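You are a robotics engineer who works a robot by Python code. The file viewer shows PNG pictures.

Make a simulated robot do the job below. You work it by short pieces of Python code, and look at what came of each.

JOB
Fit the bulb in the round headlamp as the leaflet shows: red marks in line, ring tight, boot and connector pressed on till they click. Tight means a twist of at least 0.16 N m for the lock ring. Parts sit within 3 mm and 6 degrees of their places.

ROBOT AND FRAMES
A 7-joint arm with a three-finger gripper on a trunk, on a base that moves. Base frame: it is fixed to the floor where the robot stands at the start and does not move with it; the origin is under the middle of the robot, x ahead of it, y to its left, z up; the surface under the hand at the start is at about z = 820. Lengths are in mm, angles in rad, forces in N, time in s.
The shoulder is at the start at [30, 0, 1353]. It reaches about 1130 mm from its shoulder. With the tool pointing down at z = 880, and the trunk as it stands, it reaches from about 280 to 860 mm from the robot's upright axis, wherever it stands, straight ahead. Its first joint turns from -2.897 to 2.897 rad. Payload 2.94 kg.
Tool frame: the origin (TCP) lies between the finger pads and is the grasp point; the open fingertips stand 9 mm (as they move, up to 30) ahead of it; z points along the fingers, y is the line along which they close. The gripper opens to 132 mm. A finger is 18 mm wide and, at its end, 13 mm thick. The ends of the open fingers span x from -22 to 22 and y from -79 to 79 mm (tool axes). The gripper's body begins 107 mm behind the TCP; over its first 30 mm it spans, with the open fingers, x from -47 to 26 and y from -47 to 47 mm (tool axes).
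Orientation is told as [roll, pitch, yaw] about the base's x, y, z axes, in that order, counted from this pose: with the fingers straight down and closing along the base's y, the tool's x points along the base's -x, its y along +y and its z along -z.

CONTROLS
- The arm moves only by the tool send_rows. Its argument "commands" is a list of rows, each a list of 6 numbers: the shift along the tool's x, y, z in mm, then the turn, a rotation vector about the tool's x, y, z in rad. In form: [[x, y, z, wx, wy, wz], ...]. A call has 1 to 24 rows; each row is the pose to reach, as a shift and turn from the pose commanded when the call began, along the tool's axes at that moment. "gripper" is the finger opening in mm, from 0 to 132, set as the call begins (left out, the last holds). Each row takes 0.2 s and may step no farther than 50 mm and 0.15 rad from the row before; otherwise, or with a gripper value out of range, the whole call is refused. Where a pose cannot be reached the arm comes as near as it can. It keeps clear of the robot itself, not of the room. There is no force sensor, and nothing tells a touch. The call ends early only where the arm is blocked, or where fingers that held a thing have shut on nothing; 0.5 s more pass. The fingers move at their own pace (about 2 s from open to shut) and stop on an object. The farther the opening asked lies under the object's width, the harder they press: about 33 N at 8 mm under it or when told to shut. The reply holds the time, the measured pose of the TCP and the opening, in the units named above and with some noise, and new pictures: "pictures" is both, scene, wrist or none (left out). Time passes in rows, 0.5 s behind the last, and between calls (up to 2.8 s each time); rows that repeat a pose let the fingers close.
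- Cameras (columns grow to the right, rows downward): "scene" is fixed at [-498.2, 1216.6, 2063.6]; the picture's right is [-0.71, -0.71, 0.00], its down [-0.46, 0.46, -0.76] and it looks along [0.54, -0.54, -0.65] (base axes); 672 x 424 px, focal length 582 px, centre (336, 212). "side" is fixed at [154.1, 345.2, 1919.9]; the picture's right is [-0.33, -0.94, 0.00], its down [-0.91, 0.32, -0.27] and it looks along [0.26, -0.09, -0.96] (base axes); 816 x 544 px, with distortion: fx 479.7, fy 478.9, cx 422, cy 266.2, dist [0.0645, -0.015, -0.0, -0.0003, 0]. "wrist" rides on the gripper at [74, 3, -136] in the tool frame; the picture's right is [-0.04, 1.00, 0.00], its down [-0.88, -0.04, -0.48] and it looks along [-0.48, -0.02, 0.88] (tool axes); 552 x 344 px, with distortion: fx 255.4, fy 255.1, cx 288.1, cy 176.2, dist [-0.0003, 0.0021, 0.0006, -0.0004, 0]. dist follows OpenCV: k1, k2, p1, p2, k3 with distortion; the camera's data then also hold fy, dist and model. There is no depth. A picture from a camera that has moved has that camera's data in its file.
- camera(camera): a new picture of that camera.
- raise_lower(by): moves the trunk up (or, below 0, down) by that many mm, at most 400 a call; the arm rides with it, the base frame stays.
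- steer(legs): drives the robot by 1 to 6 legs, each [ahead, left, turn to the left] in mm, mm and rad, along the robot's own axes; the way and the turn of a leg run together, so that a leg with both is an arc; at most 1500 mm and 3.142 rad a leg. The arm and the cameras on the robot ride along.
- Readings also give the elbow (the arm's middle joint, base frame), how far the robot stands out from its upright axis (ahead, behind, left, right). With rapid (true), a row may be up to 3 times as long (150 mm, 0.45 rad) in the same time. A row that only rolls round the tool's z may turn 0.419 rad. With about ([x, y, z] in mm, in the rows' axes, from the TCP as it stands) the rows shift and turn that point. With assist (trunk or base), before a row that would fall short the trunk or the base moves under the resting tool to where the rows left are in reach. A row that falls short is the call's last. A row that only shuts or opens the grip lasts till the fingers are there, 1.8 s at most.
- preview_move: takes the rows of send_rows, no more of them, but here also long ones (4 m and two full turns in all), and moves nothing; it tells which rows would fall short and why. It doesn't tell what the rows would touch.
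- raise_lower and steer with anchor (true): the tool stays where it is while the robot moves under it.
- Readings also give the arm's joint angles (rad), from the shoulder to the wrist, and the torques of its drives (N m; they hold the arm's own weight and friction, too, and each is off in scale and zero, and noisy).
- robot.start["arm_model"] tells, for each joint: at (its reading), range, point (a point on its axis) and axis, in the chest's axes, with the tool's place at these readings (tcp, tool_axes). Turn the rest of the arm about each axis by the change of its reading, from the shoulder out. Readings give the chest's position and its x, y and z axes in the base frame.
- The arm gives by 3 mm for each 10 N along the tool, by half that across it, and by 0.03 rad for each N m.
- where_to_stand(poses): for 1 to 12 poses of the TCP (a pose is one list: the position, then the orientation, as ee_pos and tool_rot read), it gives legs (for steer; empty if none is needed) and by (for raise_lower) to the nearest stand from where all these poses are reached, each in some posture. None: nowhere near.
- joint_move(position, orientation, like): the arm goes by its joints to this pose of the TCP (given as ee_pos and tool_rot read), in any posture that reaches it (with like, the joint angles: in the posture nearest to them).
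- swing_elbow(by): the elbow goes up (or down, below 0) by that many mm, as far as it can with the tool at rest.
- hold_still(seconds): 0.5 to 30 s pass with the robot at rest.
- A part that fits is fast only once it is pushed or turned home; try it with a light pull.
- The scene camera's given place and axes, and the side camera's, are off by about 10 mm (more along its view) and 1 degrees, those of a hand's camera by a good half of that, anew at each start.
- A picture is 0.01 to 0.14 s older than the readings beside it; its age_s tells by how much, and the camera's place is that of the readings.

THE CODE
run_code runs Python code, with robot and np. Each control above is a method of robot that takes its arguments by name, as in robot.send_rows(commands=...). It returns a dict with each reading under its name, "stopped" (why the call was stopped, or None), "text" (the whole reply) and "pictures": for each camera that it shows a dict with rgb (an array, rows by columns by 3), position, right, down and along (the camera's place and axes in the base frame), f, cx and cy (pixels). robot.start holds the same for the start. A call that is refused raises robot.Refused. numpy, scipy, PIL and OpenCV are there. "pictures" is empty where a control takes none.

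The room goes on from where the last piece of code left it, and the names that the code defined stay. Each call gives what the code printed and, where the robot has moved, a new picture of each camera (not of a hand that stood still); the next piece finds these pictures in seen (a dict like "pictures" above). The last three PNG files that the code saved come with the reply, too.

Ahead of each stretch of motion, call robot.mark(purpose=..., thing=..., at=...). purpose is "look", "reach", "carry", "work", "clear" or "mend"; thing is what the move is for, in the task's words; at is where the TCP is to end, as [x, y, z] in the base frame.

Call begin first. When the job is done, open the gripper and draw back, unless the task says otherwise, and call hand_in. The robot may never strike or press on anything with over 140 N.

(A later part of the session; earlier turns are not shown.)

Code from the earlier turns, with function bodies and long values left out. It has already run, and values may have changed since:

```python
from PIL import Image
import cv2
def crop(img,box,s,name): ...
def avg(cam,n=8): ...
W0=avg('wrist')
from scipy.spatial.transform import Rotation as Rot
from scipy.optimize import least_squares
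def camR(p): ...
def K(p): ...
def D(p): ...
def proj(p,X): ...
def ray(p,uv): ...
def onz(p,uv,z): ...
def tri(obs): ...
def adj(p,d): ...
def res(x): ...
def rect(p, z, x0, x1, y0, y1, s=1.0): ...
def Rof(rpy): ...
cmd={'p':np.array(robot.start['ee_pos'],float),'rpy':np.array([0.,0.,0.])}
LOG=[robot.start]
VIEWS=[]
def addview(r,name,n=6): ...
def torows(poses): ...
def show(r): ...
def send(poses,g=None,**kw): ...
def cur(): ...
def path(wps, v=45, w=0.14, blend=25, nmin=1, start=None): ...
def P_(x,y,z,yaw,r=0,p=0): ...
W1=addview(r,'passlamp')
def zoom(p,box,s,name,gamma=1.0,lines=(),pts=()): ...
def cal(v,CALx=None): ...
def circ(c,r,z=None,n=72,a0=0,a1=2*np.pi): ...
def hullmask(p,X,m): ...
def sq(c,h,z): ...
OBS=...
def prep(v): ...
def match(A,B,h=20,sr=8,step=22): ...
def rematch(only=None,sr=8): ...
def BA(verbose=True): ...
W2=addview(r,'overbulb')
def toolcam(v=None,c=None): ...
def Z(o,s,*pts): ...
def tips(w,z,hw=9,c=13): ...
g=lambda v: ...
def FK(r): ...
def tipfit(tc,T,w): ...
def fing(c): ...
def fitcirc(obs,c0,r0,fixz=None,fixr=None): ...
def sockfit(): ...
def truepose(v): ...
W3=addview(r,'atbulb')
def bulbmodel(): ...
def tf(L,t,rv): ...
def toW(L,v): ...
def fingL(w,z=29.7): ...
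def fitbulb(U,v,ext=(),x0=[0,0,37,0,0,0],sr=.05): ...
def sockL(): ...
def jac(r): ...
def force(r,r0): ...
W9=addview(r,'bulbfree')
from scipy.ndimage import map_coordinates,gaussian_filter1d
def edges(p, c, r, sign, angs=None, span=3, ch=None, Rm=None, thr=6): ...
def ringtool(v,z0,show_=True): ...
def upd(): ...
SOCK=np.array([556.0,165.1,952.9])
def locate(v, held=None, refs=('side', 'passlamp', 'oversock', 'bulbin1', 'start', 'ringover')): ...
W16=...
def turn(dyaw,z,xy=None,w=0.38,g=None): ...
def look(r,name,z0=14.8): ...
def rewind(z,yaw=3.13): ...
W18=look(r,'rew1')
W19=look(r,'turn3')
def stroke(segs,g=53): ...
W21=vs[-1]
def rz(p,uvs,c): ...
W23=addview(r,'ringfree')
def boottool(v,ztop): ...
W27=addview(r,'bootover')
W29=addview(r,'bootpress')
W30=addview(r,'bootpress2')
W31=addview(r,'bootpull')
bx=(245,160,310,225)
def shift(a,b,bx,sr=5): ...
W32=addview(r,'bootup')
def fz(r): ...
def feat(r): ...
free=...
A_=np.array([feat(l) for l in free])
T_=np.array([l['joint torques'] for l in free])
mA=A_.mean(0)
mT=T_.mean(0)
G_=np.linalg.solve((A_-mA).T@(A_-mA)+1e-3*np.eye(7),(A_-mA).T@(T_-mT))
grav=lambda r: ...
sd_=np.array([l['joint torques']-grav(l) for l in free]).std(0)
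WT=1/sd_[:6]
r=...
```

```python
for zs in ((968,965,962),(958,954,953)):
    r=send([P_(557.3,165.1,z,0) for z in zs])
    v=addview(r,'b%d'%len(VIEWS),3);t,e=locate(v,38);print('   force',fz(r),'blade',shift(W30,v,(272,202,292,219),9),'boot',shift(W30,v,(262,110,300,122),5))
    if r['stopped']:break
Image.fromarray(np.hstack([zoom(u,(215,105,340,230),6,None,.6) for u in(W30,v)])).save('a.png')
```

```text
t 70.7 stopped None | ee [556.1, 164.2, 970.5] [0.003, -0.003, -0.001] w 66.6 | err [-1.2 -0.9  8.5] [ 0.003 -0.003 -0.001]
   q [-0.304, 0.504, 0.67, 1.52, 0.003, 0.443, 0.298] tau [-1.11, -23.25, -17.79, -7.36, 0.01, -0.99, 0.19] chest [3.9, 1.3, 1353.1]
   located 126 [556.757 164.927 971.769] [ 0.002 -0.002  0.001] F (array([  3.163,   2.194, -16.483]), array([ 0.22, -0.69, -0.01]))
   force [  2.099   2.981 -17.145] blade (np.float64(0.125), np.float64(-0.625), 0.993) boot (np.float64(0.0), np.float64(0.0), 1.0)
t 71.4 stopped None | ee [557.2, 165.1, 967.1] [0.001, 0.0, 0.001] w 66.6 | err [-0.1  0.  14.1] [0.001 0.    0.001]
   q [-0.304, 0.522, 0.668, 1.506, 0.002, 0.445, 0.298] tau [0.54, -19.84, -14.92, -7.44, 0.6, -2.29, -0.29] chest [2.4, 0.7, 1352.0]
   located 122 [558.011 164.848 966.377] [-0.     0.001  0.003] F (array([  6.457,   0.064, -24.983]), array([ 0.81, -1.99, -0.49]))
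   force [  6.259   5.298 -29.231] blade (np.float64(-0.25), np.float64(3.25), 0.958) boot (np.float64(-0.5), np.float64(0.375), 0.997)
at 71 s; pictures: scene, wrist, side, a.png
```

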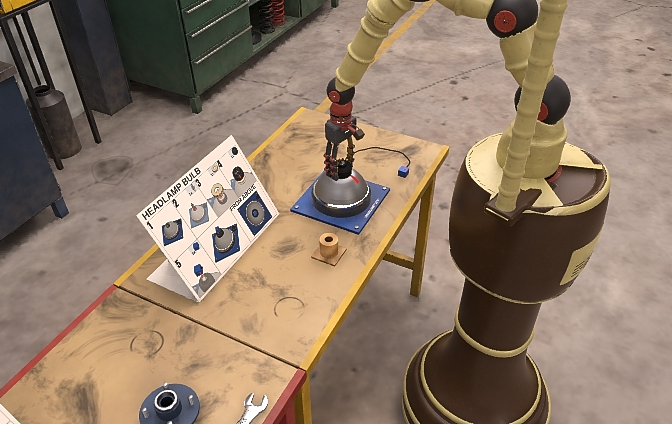

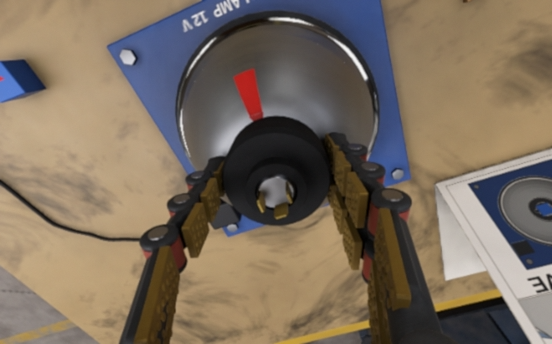

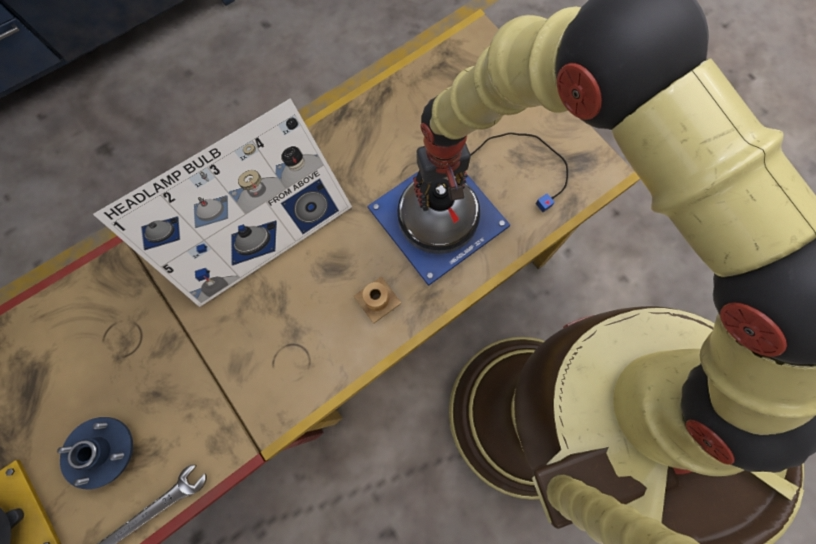

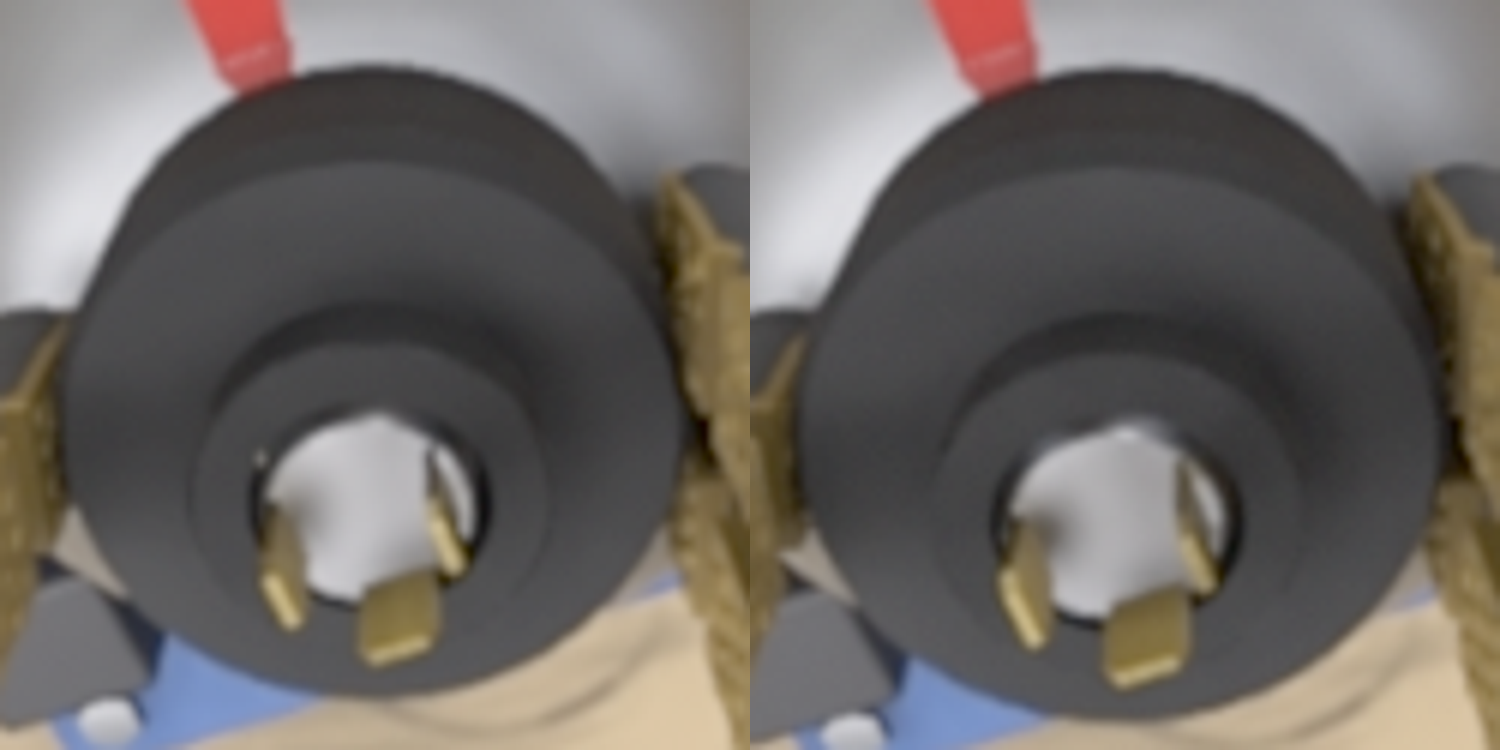

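```python
VP=v
def pulltest(xy,yaw,zs0,ref,box,held,fmax=2.5,n=5,rp=(0,0)):
    z0=truepose(ref)[0][2]; zs=zs0
    for i in range(n):
        r=send([P_(xy[0],xy[1],z,yaw,*rp) for z in zs])
        v=addview(r,'p%d'%len(VIEWS),3);t,e=locate(v,held);F=fz(r);print('   force',F,'rise',round(t[2]-z0,2),shift(ref,v,box,7))
        if F[2]>fmax or t[2]-z0>2.0: break
        zs=[cmd['p'][2]+float(np.clip((3.5-F[2])/3.0,0.6,2.5))]
    return v
v=pulltest((557.3,165.1),0,(957,960,961.5),VP,(272,205,292,222),38)
```

```text
t 72.2 stopped None | ee [557.2, 165.0, 967.2] [0.001, -0.002, 0.001] w 66.6 | err [-0.1 -0.1  5.7] [ 0.001 -0.002  0.001]
   q [-0.302, 0.511, 0.672, 1.515, 0.002, 0.438, 0.298] tau [0.23, -28.94, -21.07, -8.08, -0.02, -0.62, 0.14] chest [6.2, 2.4, 1350.7]
   located 122 [557.981 164.775 966.412] [ 0.    -0.     0.002] F (array([ 0.551, -1.172, -3.974]), array([ 0.19, -0.32, -0.06]))
   force [ 0.917  1.187 -7.335] rise 0.03 (np.float64(0.125), np.float64(0.0), 0.997)
t 72.6 stopped None | ee [557.2, 165.0, 967.2] [0.001, -0.002, 0.001] w 66.6 | err [-0.1 -0.1  3.2] [ 0.001 -0.002  0.001]
   q [-0.302, 0.508, 0.674, 1.518, 0.002, 0.435, 0.298] tau [0.08, -30.62, -21.81, -7.57, -0.14, 0.08, 0.2] chest [5.4, 3.6, 1350.7]
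   located 122 [558.007 164.793 966.446] [ 0.    -0.001  0.002] F (array([-1.887, -1.64 ,  0.83 ]), array([0.07, 0.38, 0.  ]))
   force [-1.499  0.057 -2.175] rise 0.07 (np.float64(0.125), np.float64(0.0), 0.997)
t 73.0 stopped None | ee [557.2, 165.0, 967.2] [0.001, -0.002, 0.001] w 66.6 | err [-0.1   -0.1    1.308] [ 0.001 -0.002  0.001]
   q [-0.302, 0.504, 0.675, 1.522, 0.002, 0.433, 0.3] tau [0.0, -32.34, -22.31, -6.73, -0.11, 0.89, 0.18] chest [9.1, 2.5, 1351.5]
   located 123 [557.955 164.991 966.502] [-0.    -0.001  0.002] F (array([-5.018, -2.457,  6.198]), array([ 0.1 ,  1.19, -0.02]))
   force [-4.525 -0.661  3.076] rise 0.13 (np.float64(0.25), np.float64(0.0), 0.996)
at 73 s; pictures: scene, wrist, side
```

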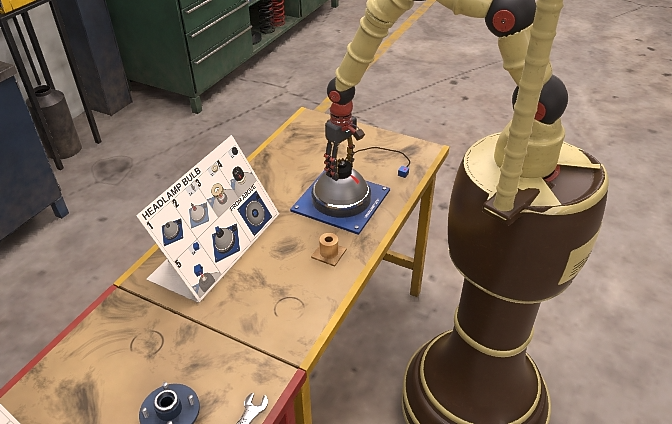

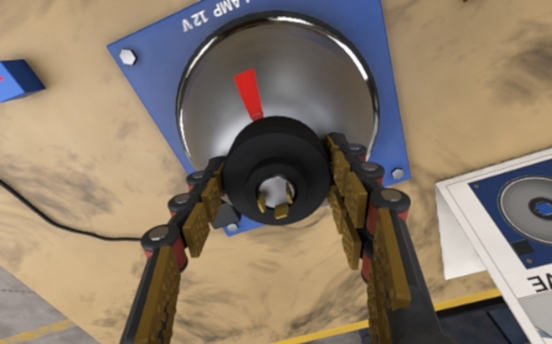

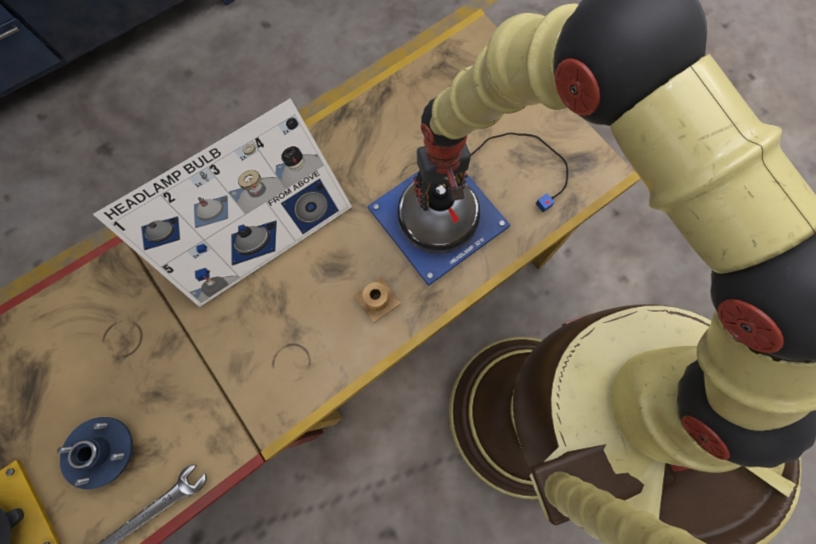

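```python
robot.mark(purpose='clear',thing='boot',at=[557,165,1030])
r=send([P_(557.8,165.1,964.5,0)],g=86)
W33=addview(r,'bootfree');locate(W33,38)
zoom(W33,(190,95,370,255),6,'a.png',.6)
Image.fromarray(np.hstack([zoom(W18,(465,120,535,180),11,None),zoom(W27,(25,45,95,105),11,None)])).save('b.png')
Image.fromarray(np.hstack([zoom(W1,(65,35,135,95),11,None),zoom(W0,(290,55,360,115),11,None)])).save('c.png')
```

```text
t 74.0 stopped None | ee [555.8, 164.1, 966.4] [-0.001, -0.002, 0.001] w 85.9 | err [-2.  -1.   1.9] [-0.001 -0.002  0.001]
   q [-0.302, 0.506, 0.674, 1.522, 0.0, 0.435, 0.3] tau [0.0, -32.44, -23.49, -8.61, -0.2, -0.33, 0.15] chest [6.6, 3.1, 1351.0]
   located 121 [557.237 163.875 966.569] [-0.001 -0.     0.002] F (array([-1.269, -1.292,  3.7  ]), array([ 0.01, -0.03, -0.05]))
at 74 s; pictures: scene, wrist, side, a.png, b.png, c.png
```

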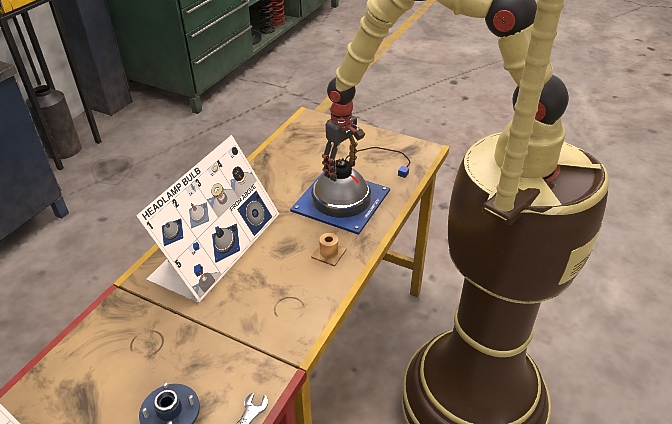

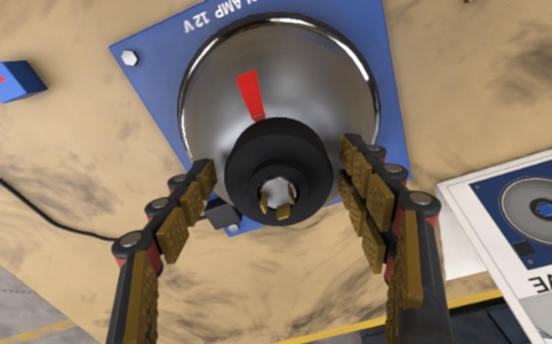

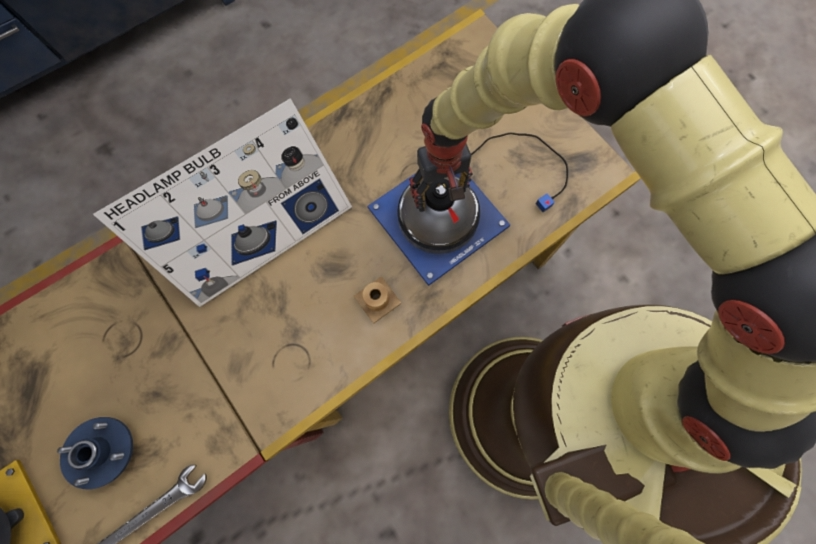

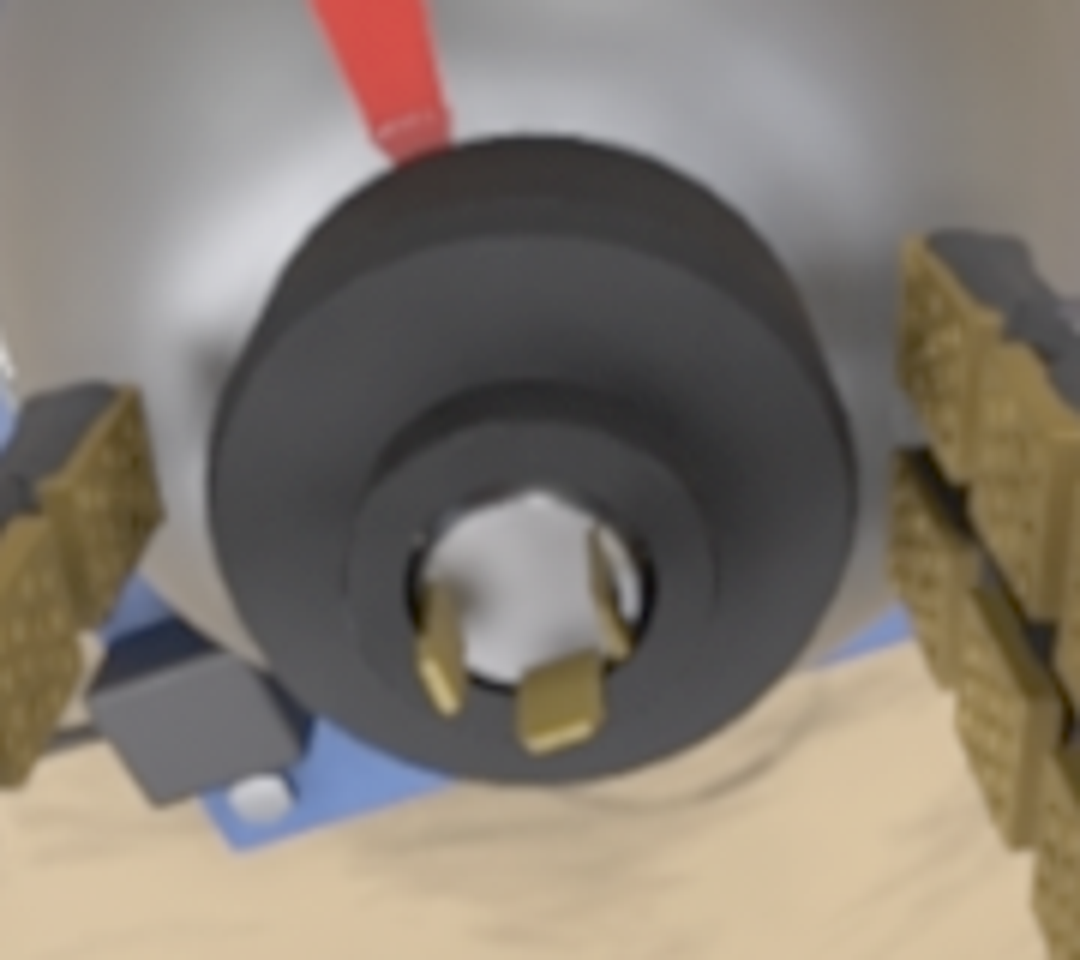

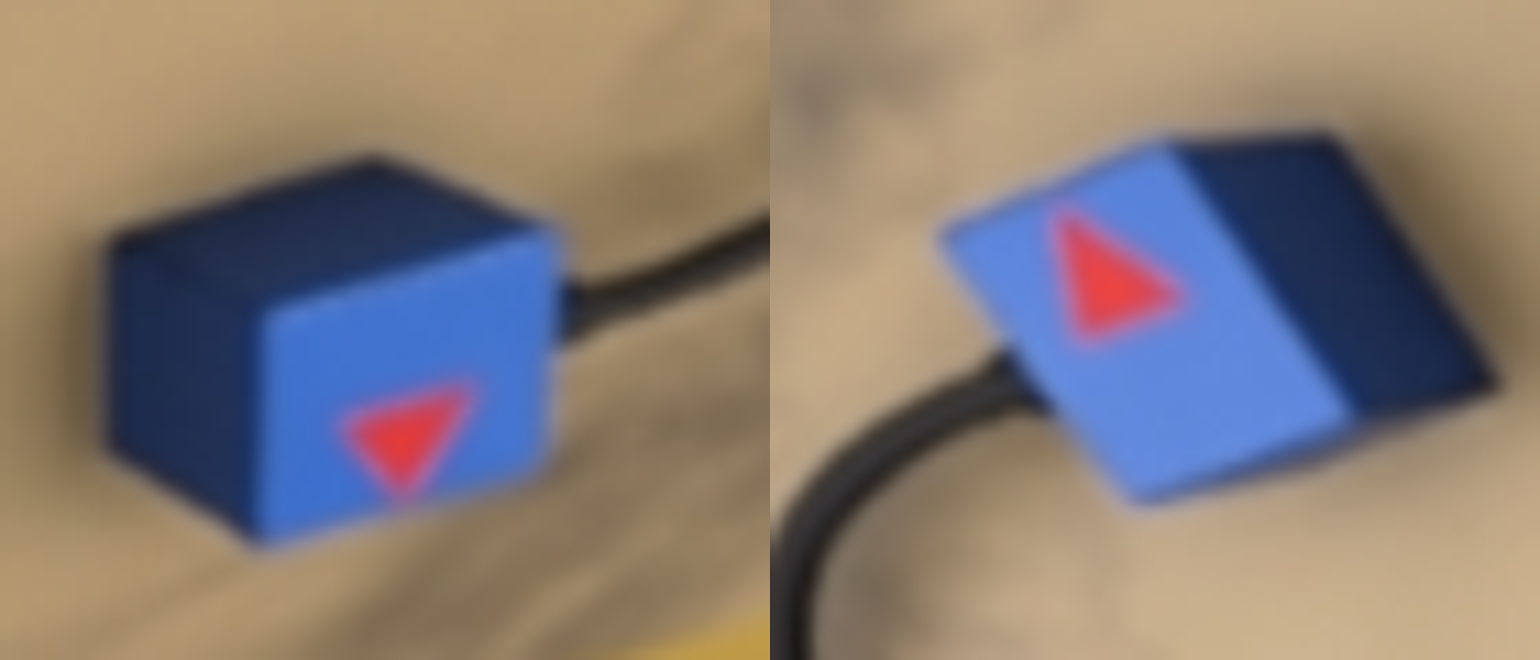

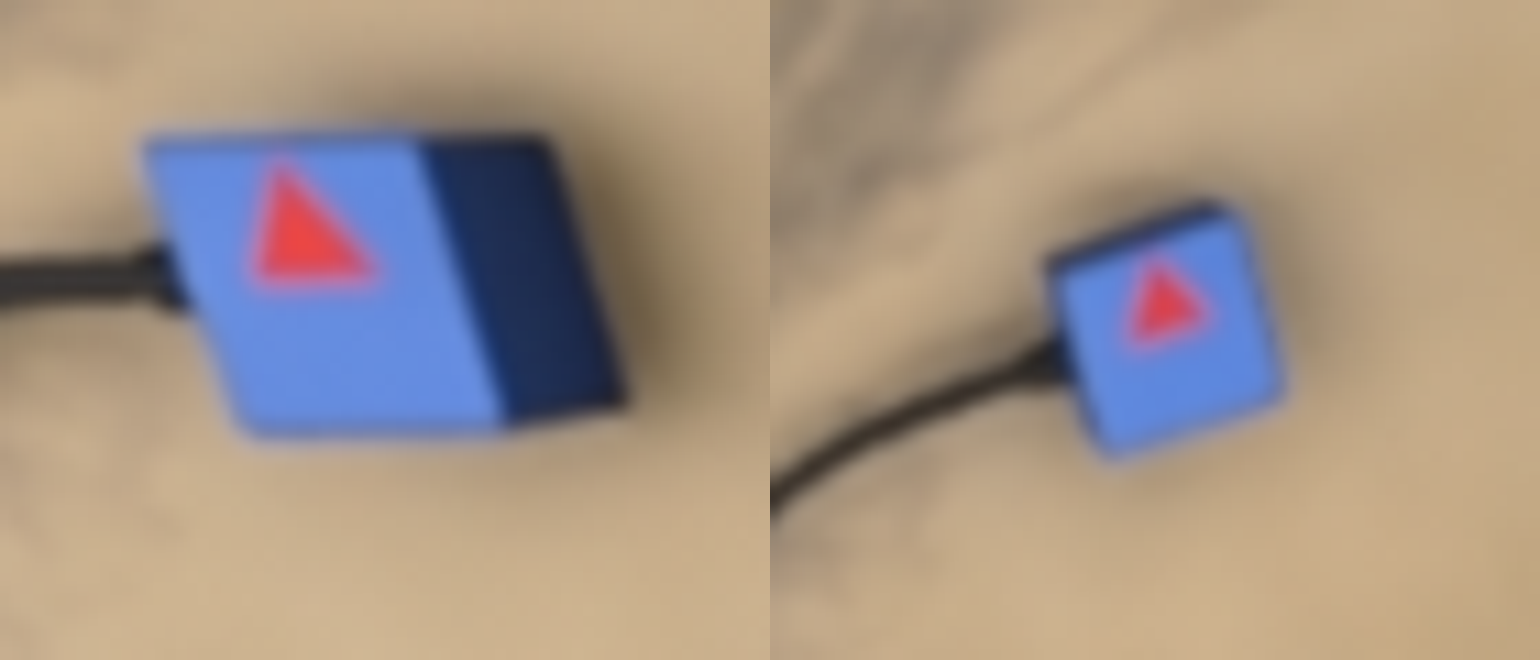

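```python
# corners: front-left(+y), front-cable, back-cable, back-left
cs=[(cal(W18),Z((465,120),11,(258,555),(551,468),(562,218),(262,313))),(cal(W27),Z((25,45),11,(398,135),(163,232),(365,512),(590,424))),(cal(W1),Z((65,35),11,(416,133),(138,137),(245,442),(510,434))),(cal(W0),Z((290,55),11,(472,208),(283,272),(335,468),(520,402)))]
CC=np.array([tri([(p,u[i]) for p,u in cs])[0] for i in range(4)]);print(CC,CC.mean(0))
for i in range(4): d=CC[(i+1)%4]-CC[i];print(np.linalg.norm(d),np.degrees(np.arctan2(d[1],d[0])))
print('relief',tri([(cal(W18),Z((465,120),11,(582,313))[0]),(cal(W1),Z((65,35),11,(152,280))[0]),(cal(W0),Z((290,55),11,(258,365))[0])]))
# blade tips
o8=((210,95),8)
back=tri([(cal(W33),Z((190,95),6,(562,742))[0]),(cal(W16),Z(*o8,(537,903))[0]),(cal(W18),Z(*o8,(497,735))[0]),(cal(W19),Z(*o8,(562,748))[0]),(cal(W23),Z((190,95),7,(497,780))[0])])
lft=tri([(cal(W33),Z((190,95),6,(438,683))[0]),(cal(W18),Z(*o8,(658,795))[0]),(cal(W23),Z((190,95),7,(550,662))[0]),(cal(W21),Z(*o8,(502,752))[0]),(cal(W30),Z((190,95),7,(503,770))[0])])
rgt=tri([(cal(W30),Z((190,95),7,(700,712))[0]),(cal(W18),Z(*o8,(443,858))[0]),(cal(W23),Z((190,95),7,(647,818))[0]),(cal(W21),Z(*o8,(580,935))[0])])
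print(back,lft,rgt,sep='\n');m=(lft[0]+rgt[0])/2;d=rgt[0]-lft[0];print(m,np.degrees(np.arctan2(-d[0],d[1])),np.degrees(np.arctan2(*(back[0]-m)[1::-1])))
# leaflet's top view, flattened
zoom(W9,(400,210,520,330),9,'a.png');zoom(W3,(60,250,200,344),9,'b.png');zoom(W2,(180,270,300,344),9,'c.png');
```

```text
[[ 484.763  -81.249  843.666]
 [ 492.98  -110.055  842.96 ]
 [ 522.063 -101.542  843.106]
 [ 513.516  -72.812  844.041]] [503.331 -91.414 843.443]
29.963199055657856 -74.07813222842876
30.3035750829534 16.315097843087596
29.98902834011344 106.56758357406612
29.96791387302794 -163.64673615795763
relief (array([ 508.102, -113.365,  837.152]), [array([-0.1,  0.3]), array([ 0.2, -0.5]), array([-0.1,  0.6])])
(array([563.904, 167.211, 990.042]), [array([-0.2,  0.1]), array([-0.3, -0.3]), array([ 0.6, -0.9]), array([-0.1, -0.1]), array([0.8, 1.2])])
(array([557.849, 156.729, 989.554]), [array([0.1, 1.1]), array([-0. , -0.6]), array([0.8, 0.3]), array([ 0.8, -0.8]), array([0.3, 0.2])])
(array([553.034, 172.258, 989.606]), [array([ 0. , -0.3]), array([0.1, 0.2]), array([-0. ,  0.3]), array([-0.3, -0.2])])
[555.442 164.494 989.58 ] 17.22521288118022 17.804125917753332
at 74 s; pictures: a.png, b.png, c.png
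```

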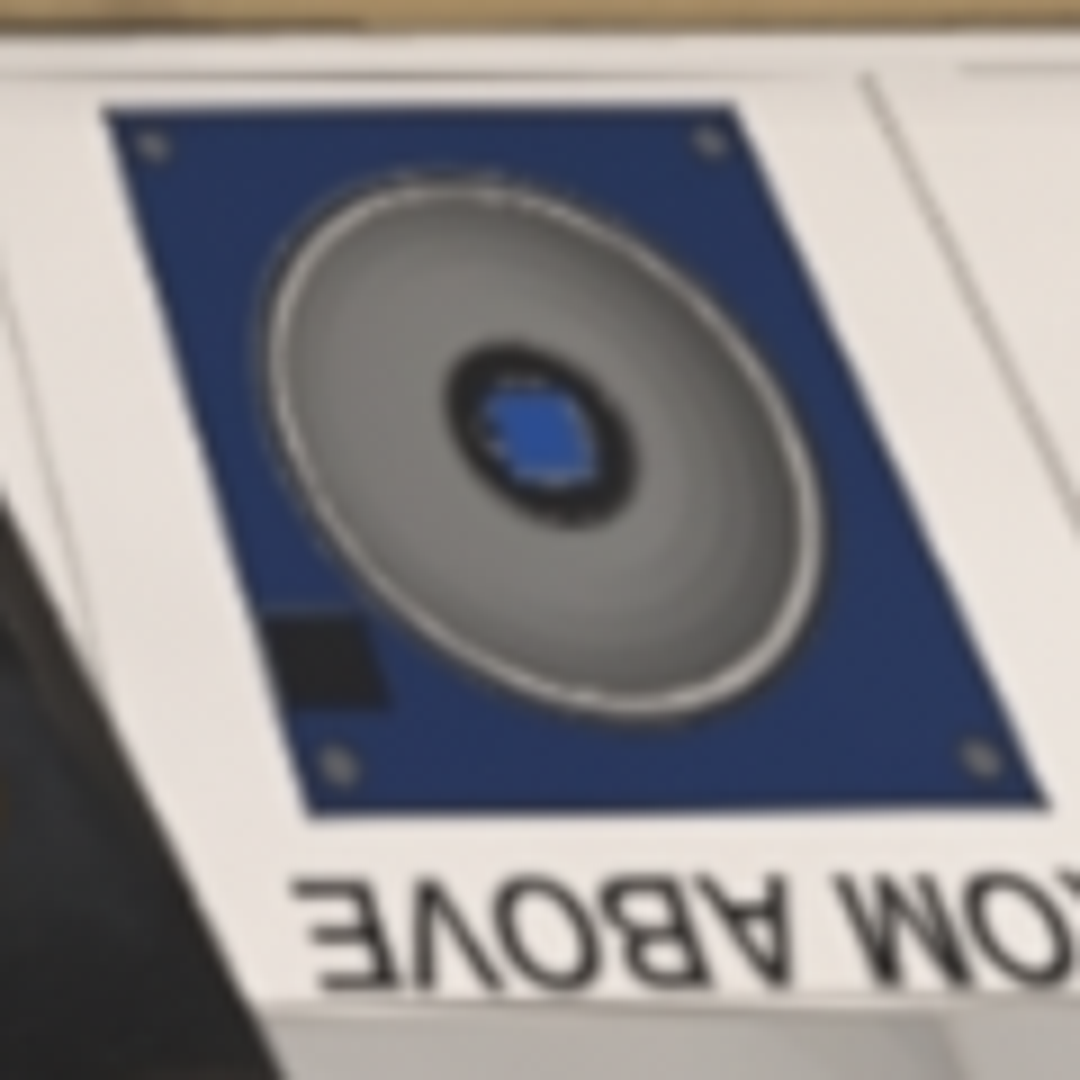

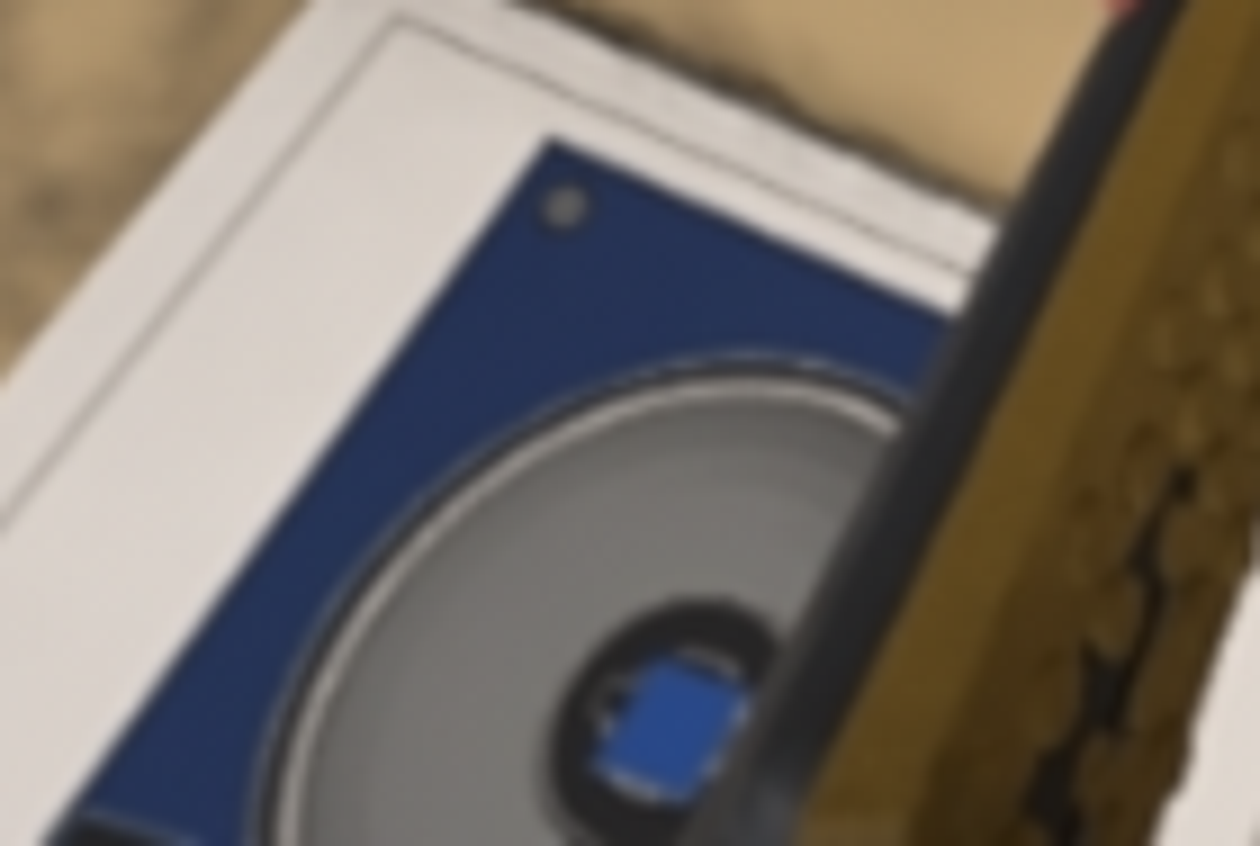

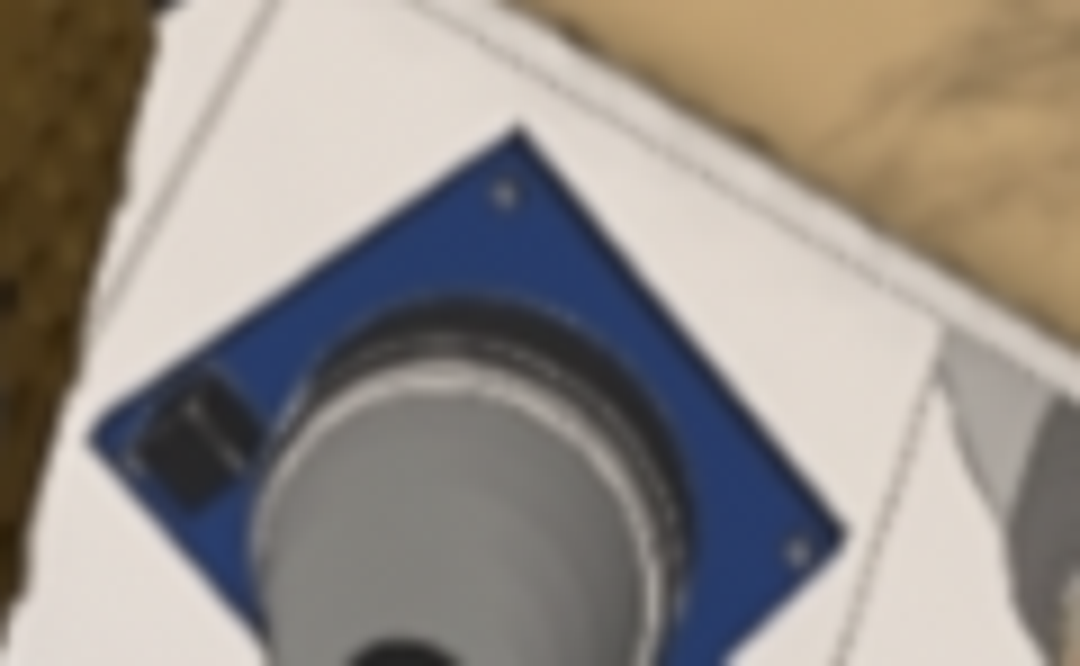

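```python
OBS[5]=np.r_[circ([503,-91],32,820),circ([503,-91],32,850)]
robot.mark(purpose='reach',thing='connector',at=[503.3,-91.4,855])
YC=np.radians(16.3-90)
ps=path([P_(557.8,165.1,1045,-0.12),P_(530,30,1020,-0.7),P_(504.3,-91.4,940,YC+.08),P_(504.3,-91.4,892,YC)],v=44,w=.145,blend=28)
print(len(ps),robot.preview_move(commands=torows(ps+[P_(504,-91,853,YC)]))['text']);print(np.array(ps)[:,[0,1,2,5]])
r=send(ps)
W34=addview(r,'overconn');locate(W34)
def sqr(c,yaw,h=15): 
    R=Rot.from_euler('z',yaw).as_matrix(); return np.array(c)+np.array([[h,h,0],[h,-h,0],[-h,-h,0],[-h,h,0],[h,h,0]])@R.T
def fitsq(p,c,yaw,span=3,sides=(0,1,2,3)):
    img=p['rgb'].astype(float);g=img[...,2]-0.5*img[...,0]
    x=np.array([c[0],c[1],yaw,15,15.])
    for it in range(2):
        pts=[]
        for k in sides:
            a=x[2]+k*np.pi/2;n=np.array([np.cos(a),np.sin(a),0]);t=np.array([-n[1],n[0],0]);ds=np.linspace(15-span,15+span,61)
            for s_ in (-12,-10.5,-9,-7.5,-6,6,7.5,9,10.5,12):
                X=np.r_[x[:2],c[2]]+s_*t+ds[:,None]*n;uv=proj(p,X);pr=map_coordinates(g,[uv[:,1]-.5,uv[:,0]-.5],order=3)
                i=gaussian_filter1d(pr,3,order=1,mode='nearest').argmin()
                if 2<i<58: pts.append((k,*X[i,:2]))
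        pts=np.array(pts)
        f=lambda x:np.r_[(pts[:,1]-x[0])*np.cos(x[2]+pts[:,0]*np.pi/2)+(pts[:,2]-x[1])*np.sin(x[2]+pts[:,0]*np.pi/2)-np.where(pts[:,0]%2==0,x[3],x[4]),(x[3:]-15)*.05]
        s=least_squares(f,x,loss='soft_l1',f_scale=.2);x=s.x
    return x,np.sqrt((s.fun**2).mean()).round(2)
print(fitsq(cal(W34),[503.3,-91.4,843.2],.284))
zoom(cal(W34),(190,95,370,235),7,'a.png',1,[sqr([503.3,-91.4,843.2],.284)]);
```

```text
12 every row is in reach
[[ 557.8    165.1    981.516   -0.025]
 [ 557.8    165.1   1015.547   -0.076]
 [ 553.97   146.486 1040.748   -0.199]
 [ 547.308  114.112 1035.565   -0.339]
 [ 540.589   81.459 1029.522   -0.479]
 [ 533.863   48.789 1023.216   -0.619]
 [ 526.971   15.716 1010.137   -0.759]
 [ 519.866  -17.869  988.455   -0.9  ]
 [ 512.75   -51.483  966.305   -1.04 ]
 [ 506.001  -83.363  941.272   -1.179]
 [ 504.3    -91.4    909.016   -1.258]
 [ 504.3    -91.4    892.      -1.286]]
t 77.5 stopped None | ee [503.3, -88.3, 894.9] [-0.003, 0.0, -1.285] w 85.9 | err [-1.   3.1  2.9] [-0.003  0.     0.001]
   q [0.188, 0.534, 0.794, 1.581, -0.002, 0.23, 1.098] tau [0.16, -30.06, -21.23, -6.21, -0.25, -0.41, 0.13] chest [6.7, 1.2, 1351.7]
   located 26 [504.409 -89.699 894.687] [-0.002 -0.002 -1.286] F (array([-4.329, -0.52 ,  2.277]), array([-0.04, -0.11, -0.07]))
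(array([503.369, -91.391,   0.286,  14.216,  14.565]), np.float64(0.11))
at 78 s; pictures: scene, wrist, side, a.png
```

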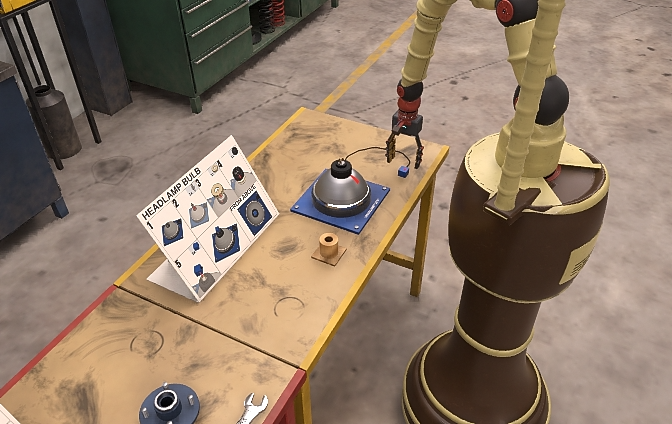

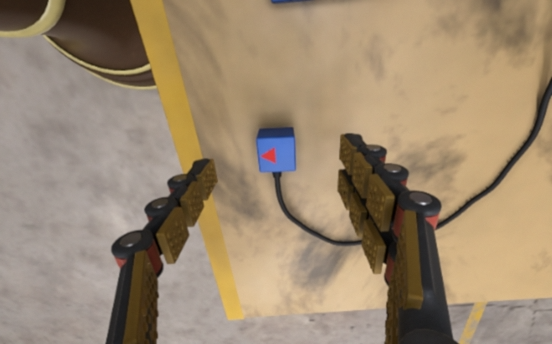

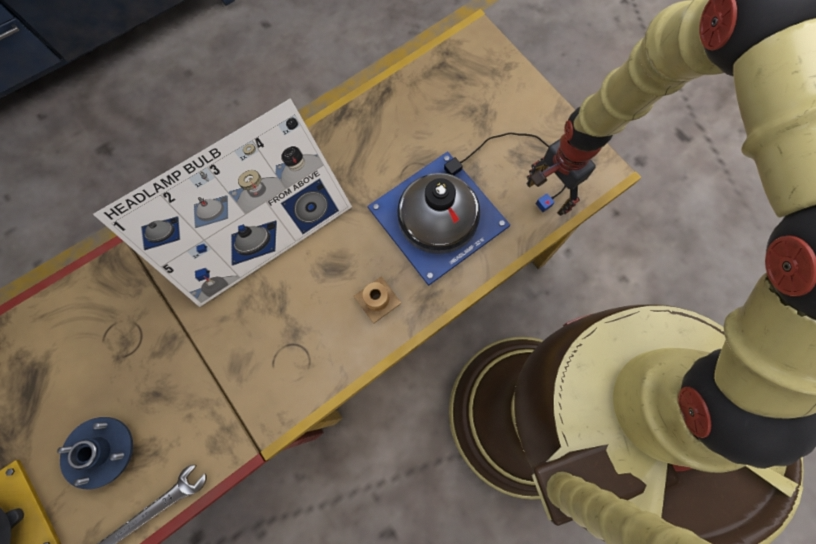

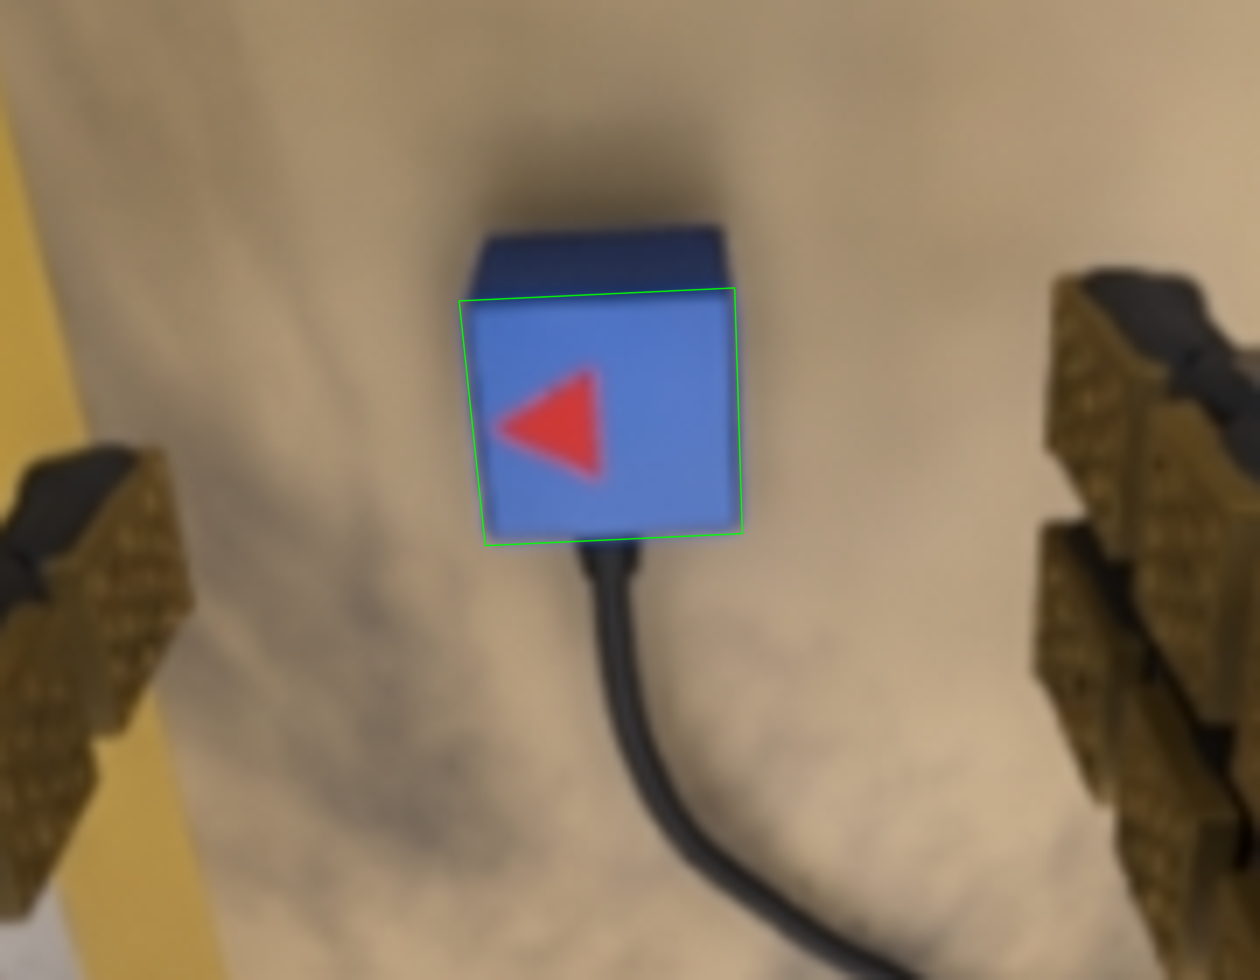

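```python
r=send(path([P_(503.5,-92.6,852.2,YC)],v=18),g=46)
W35=addview(r,'atconn');t35,e=locate(W35)
print(fitsq(toolcam(W35),[0,0,t35[2]-843.2],0))
r=send([cur()]*2,g=18)
W36=addview(r,'gripconn');t36,e=locate(W36)
print(fitsq(toolcam(W36),[0,0,t36[2]-843.2],0))
ZC=t36[2]-843.2
Image.fromarray(np.hstack([zoom(toolcam(v),(225,115,335,225),7,None,.8,[sqr([0,0,ZC],0),sqr([0,0,t36[2]-818.4],0)]) for v in(W35,W36)])).save('a.png')
```

```text
t 78.9 stopped None | ee [501.7, -91.7, 852.7] [-0.003, 0.0, -1.285] w 45.7 | err [-1.8  0.9  0.5] [-0.003  0.     0.001]
   q [0.194, 0.625, 0.812, 1.517, -0.003, 0.187, 1.094] tau [0.37, -30.96, -20.41, -5.71, -0.28, -0.37, 0.2] chest [6.7, 1.2, 1351.8]
   located 59 [503.163 -92.623 853.658] [-0.004 -0.001 -1.285] F (array([-6.177, -0.585,  5.633]), array([-0.07, -0.07,  0.  ]))
(array([ 0.988,  0.515,  0.005, 14.591, 14.151]), np.float64(0.24))
t 80.7 stopped None | ee [500.9, -91.4, 854.8] [-0.005, 0.0, -1.285] w 29.9 | err [-2.6  1.2  2.6] [-0.005  0.     0.001]
   q [0.194, 0.621, 0.812, 1.52, -0.003, 0.187, 1.094] tau [0.69, -30.89, -20.43, -5.62, -0.24, -0.36, 0.2] chest [6.8, 1.2, 1351.7]
   located 63 [502.344 -92.392 854.475] [-0.005 -0.001 -1.284] F (array([-6.388, -1.229,  5.633]), array([-0.03, -0.06,  0.  ]))
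(array([ 0.139, -0.893,  0.001, 14.513, 14.558]), np.float64(0.35))
at 81 s; pictures: scene, wrist, side, a.png
```

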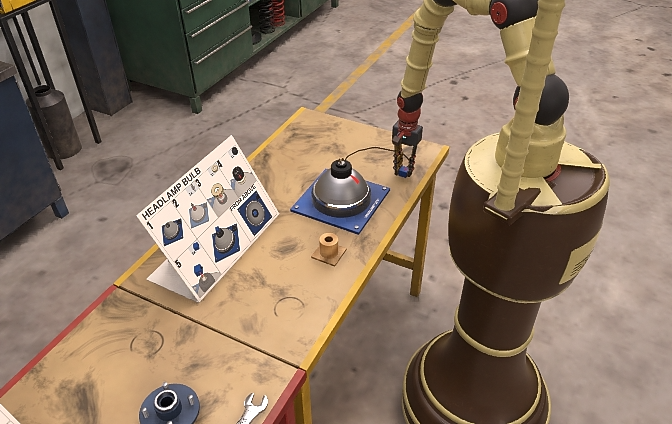

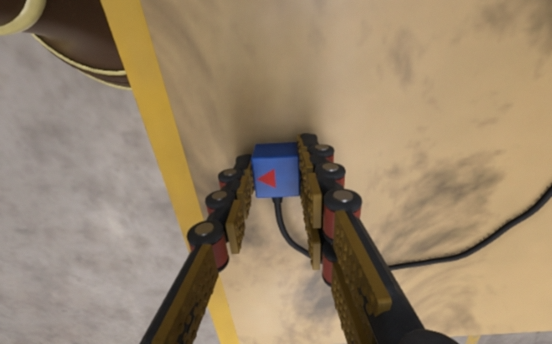

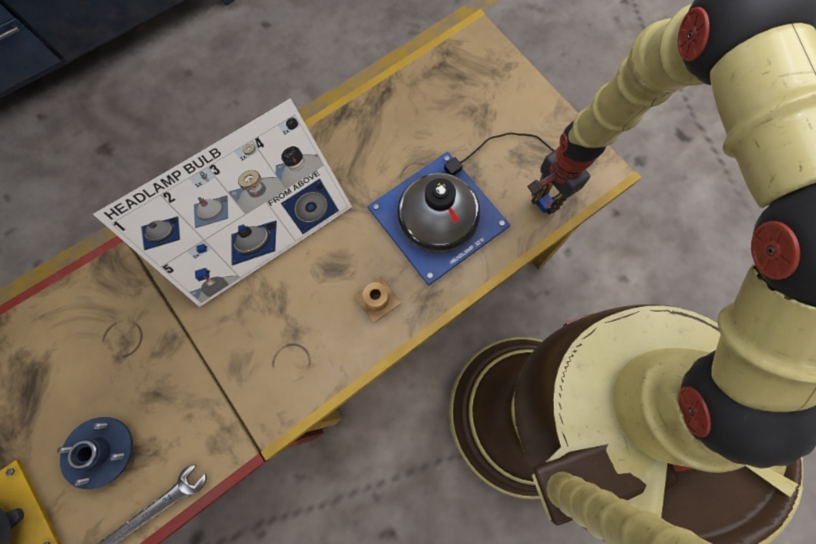

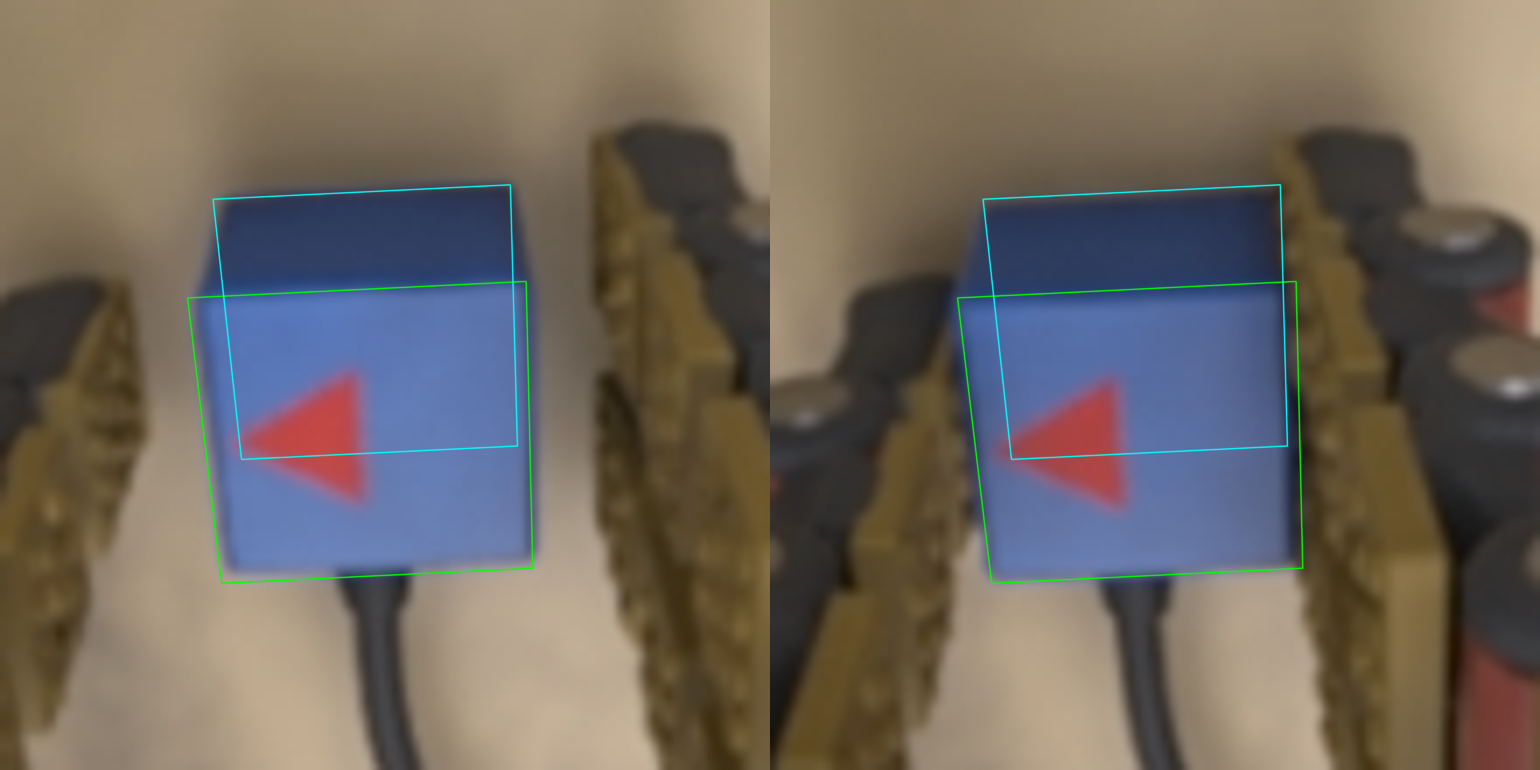

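```python
robot.mark(purpose='carry',thing='connector',at=[556.7,165.1,1013])
YP=np.radians(17.8-90)
ps=path([P_(503.5,-92.6,935,YC),P_(535,55,1042,-1.27),P_(557.6,164.5,1033,YP)],v=40,blend=40)
r=send(ps)
W37=addview(r,'connover');t,e=locate(W37,24);print(fz(r))
def conn(v):
    x,_=fitsq(toolcam(v),[0,-.5,ZC],0);t,e=truepose(v)
    print('   conn in tool',x,_,'bottom centre',t+Rof(e)@[x[0],x[1],36],'yaw',np.degrees(e[2]-x[2])+90,'slip',shift(W36,v,(254,166,282,192)))
conn(W37)
def blades(c=(556.1,165.0),yaw=np.radians(17.8)):
    return [np.array([c[0],c[1],950.1])+X@Rof([0,0,yaw]).T for i,X in enumerate(bulbmodel()) if i in(1,3,5,6)]
def connpic(v): Image.fromarray(np.hstack([zoom(v,(220,90,335,215),7,None,.6),zoom(cal(v),(220,90,335,215),7,None,.6,blades()+[circ(SOCK,32.3,966),circ(SOCK,18,976.5)]+toW([sqr([0.1,-.6,36],0)],v))])).save('a.png')
connpic(W37)
```

```text
t 83.5 stopped None | ee [555.2, 167.0, 1035.9] [-0.003, -0.001, -1.259] w 29.9 | err [-2.4  2.5  2.9] [-0.003 -0.001  0.001]
   q [-0.305, 0.387, 0.639, 1.574, 0.002, 0.539, 1.562] tau [-0.03, -30.98, -24.4, -10.4, -0.19, -0.25, 0.21] chest [6.4, 3.3, 1350.4]
   located 4 [ 556.71   166.334 1034.703] [-0.003 -0.001 -1.259] F (array([ 3.897,  0.381, -1.769]), array([0.02, 0.05, 0.01]))
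[-0.179  0.171  0.589]
   conn in tool [-0.031 -0.871  0.021 14.403 14.603] 0.43 bottom centre [555.813 165.975 998.706] yaw 16.6951596051167 slip (np.float64(0.0), np.float64(0.0), 0.996)
at 84 s; pictures: scene, wrist, side, a.png
```

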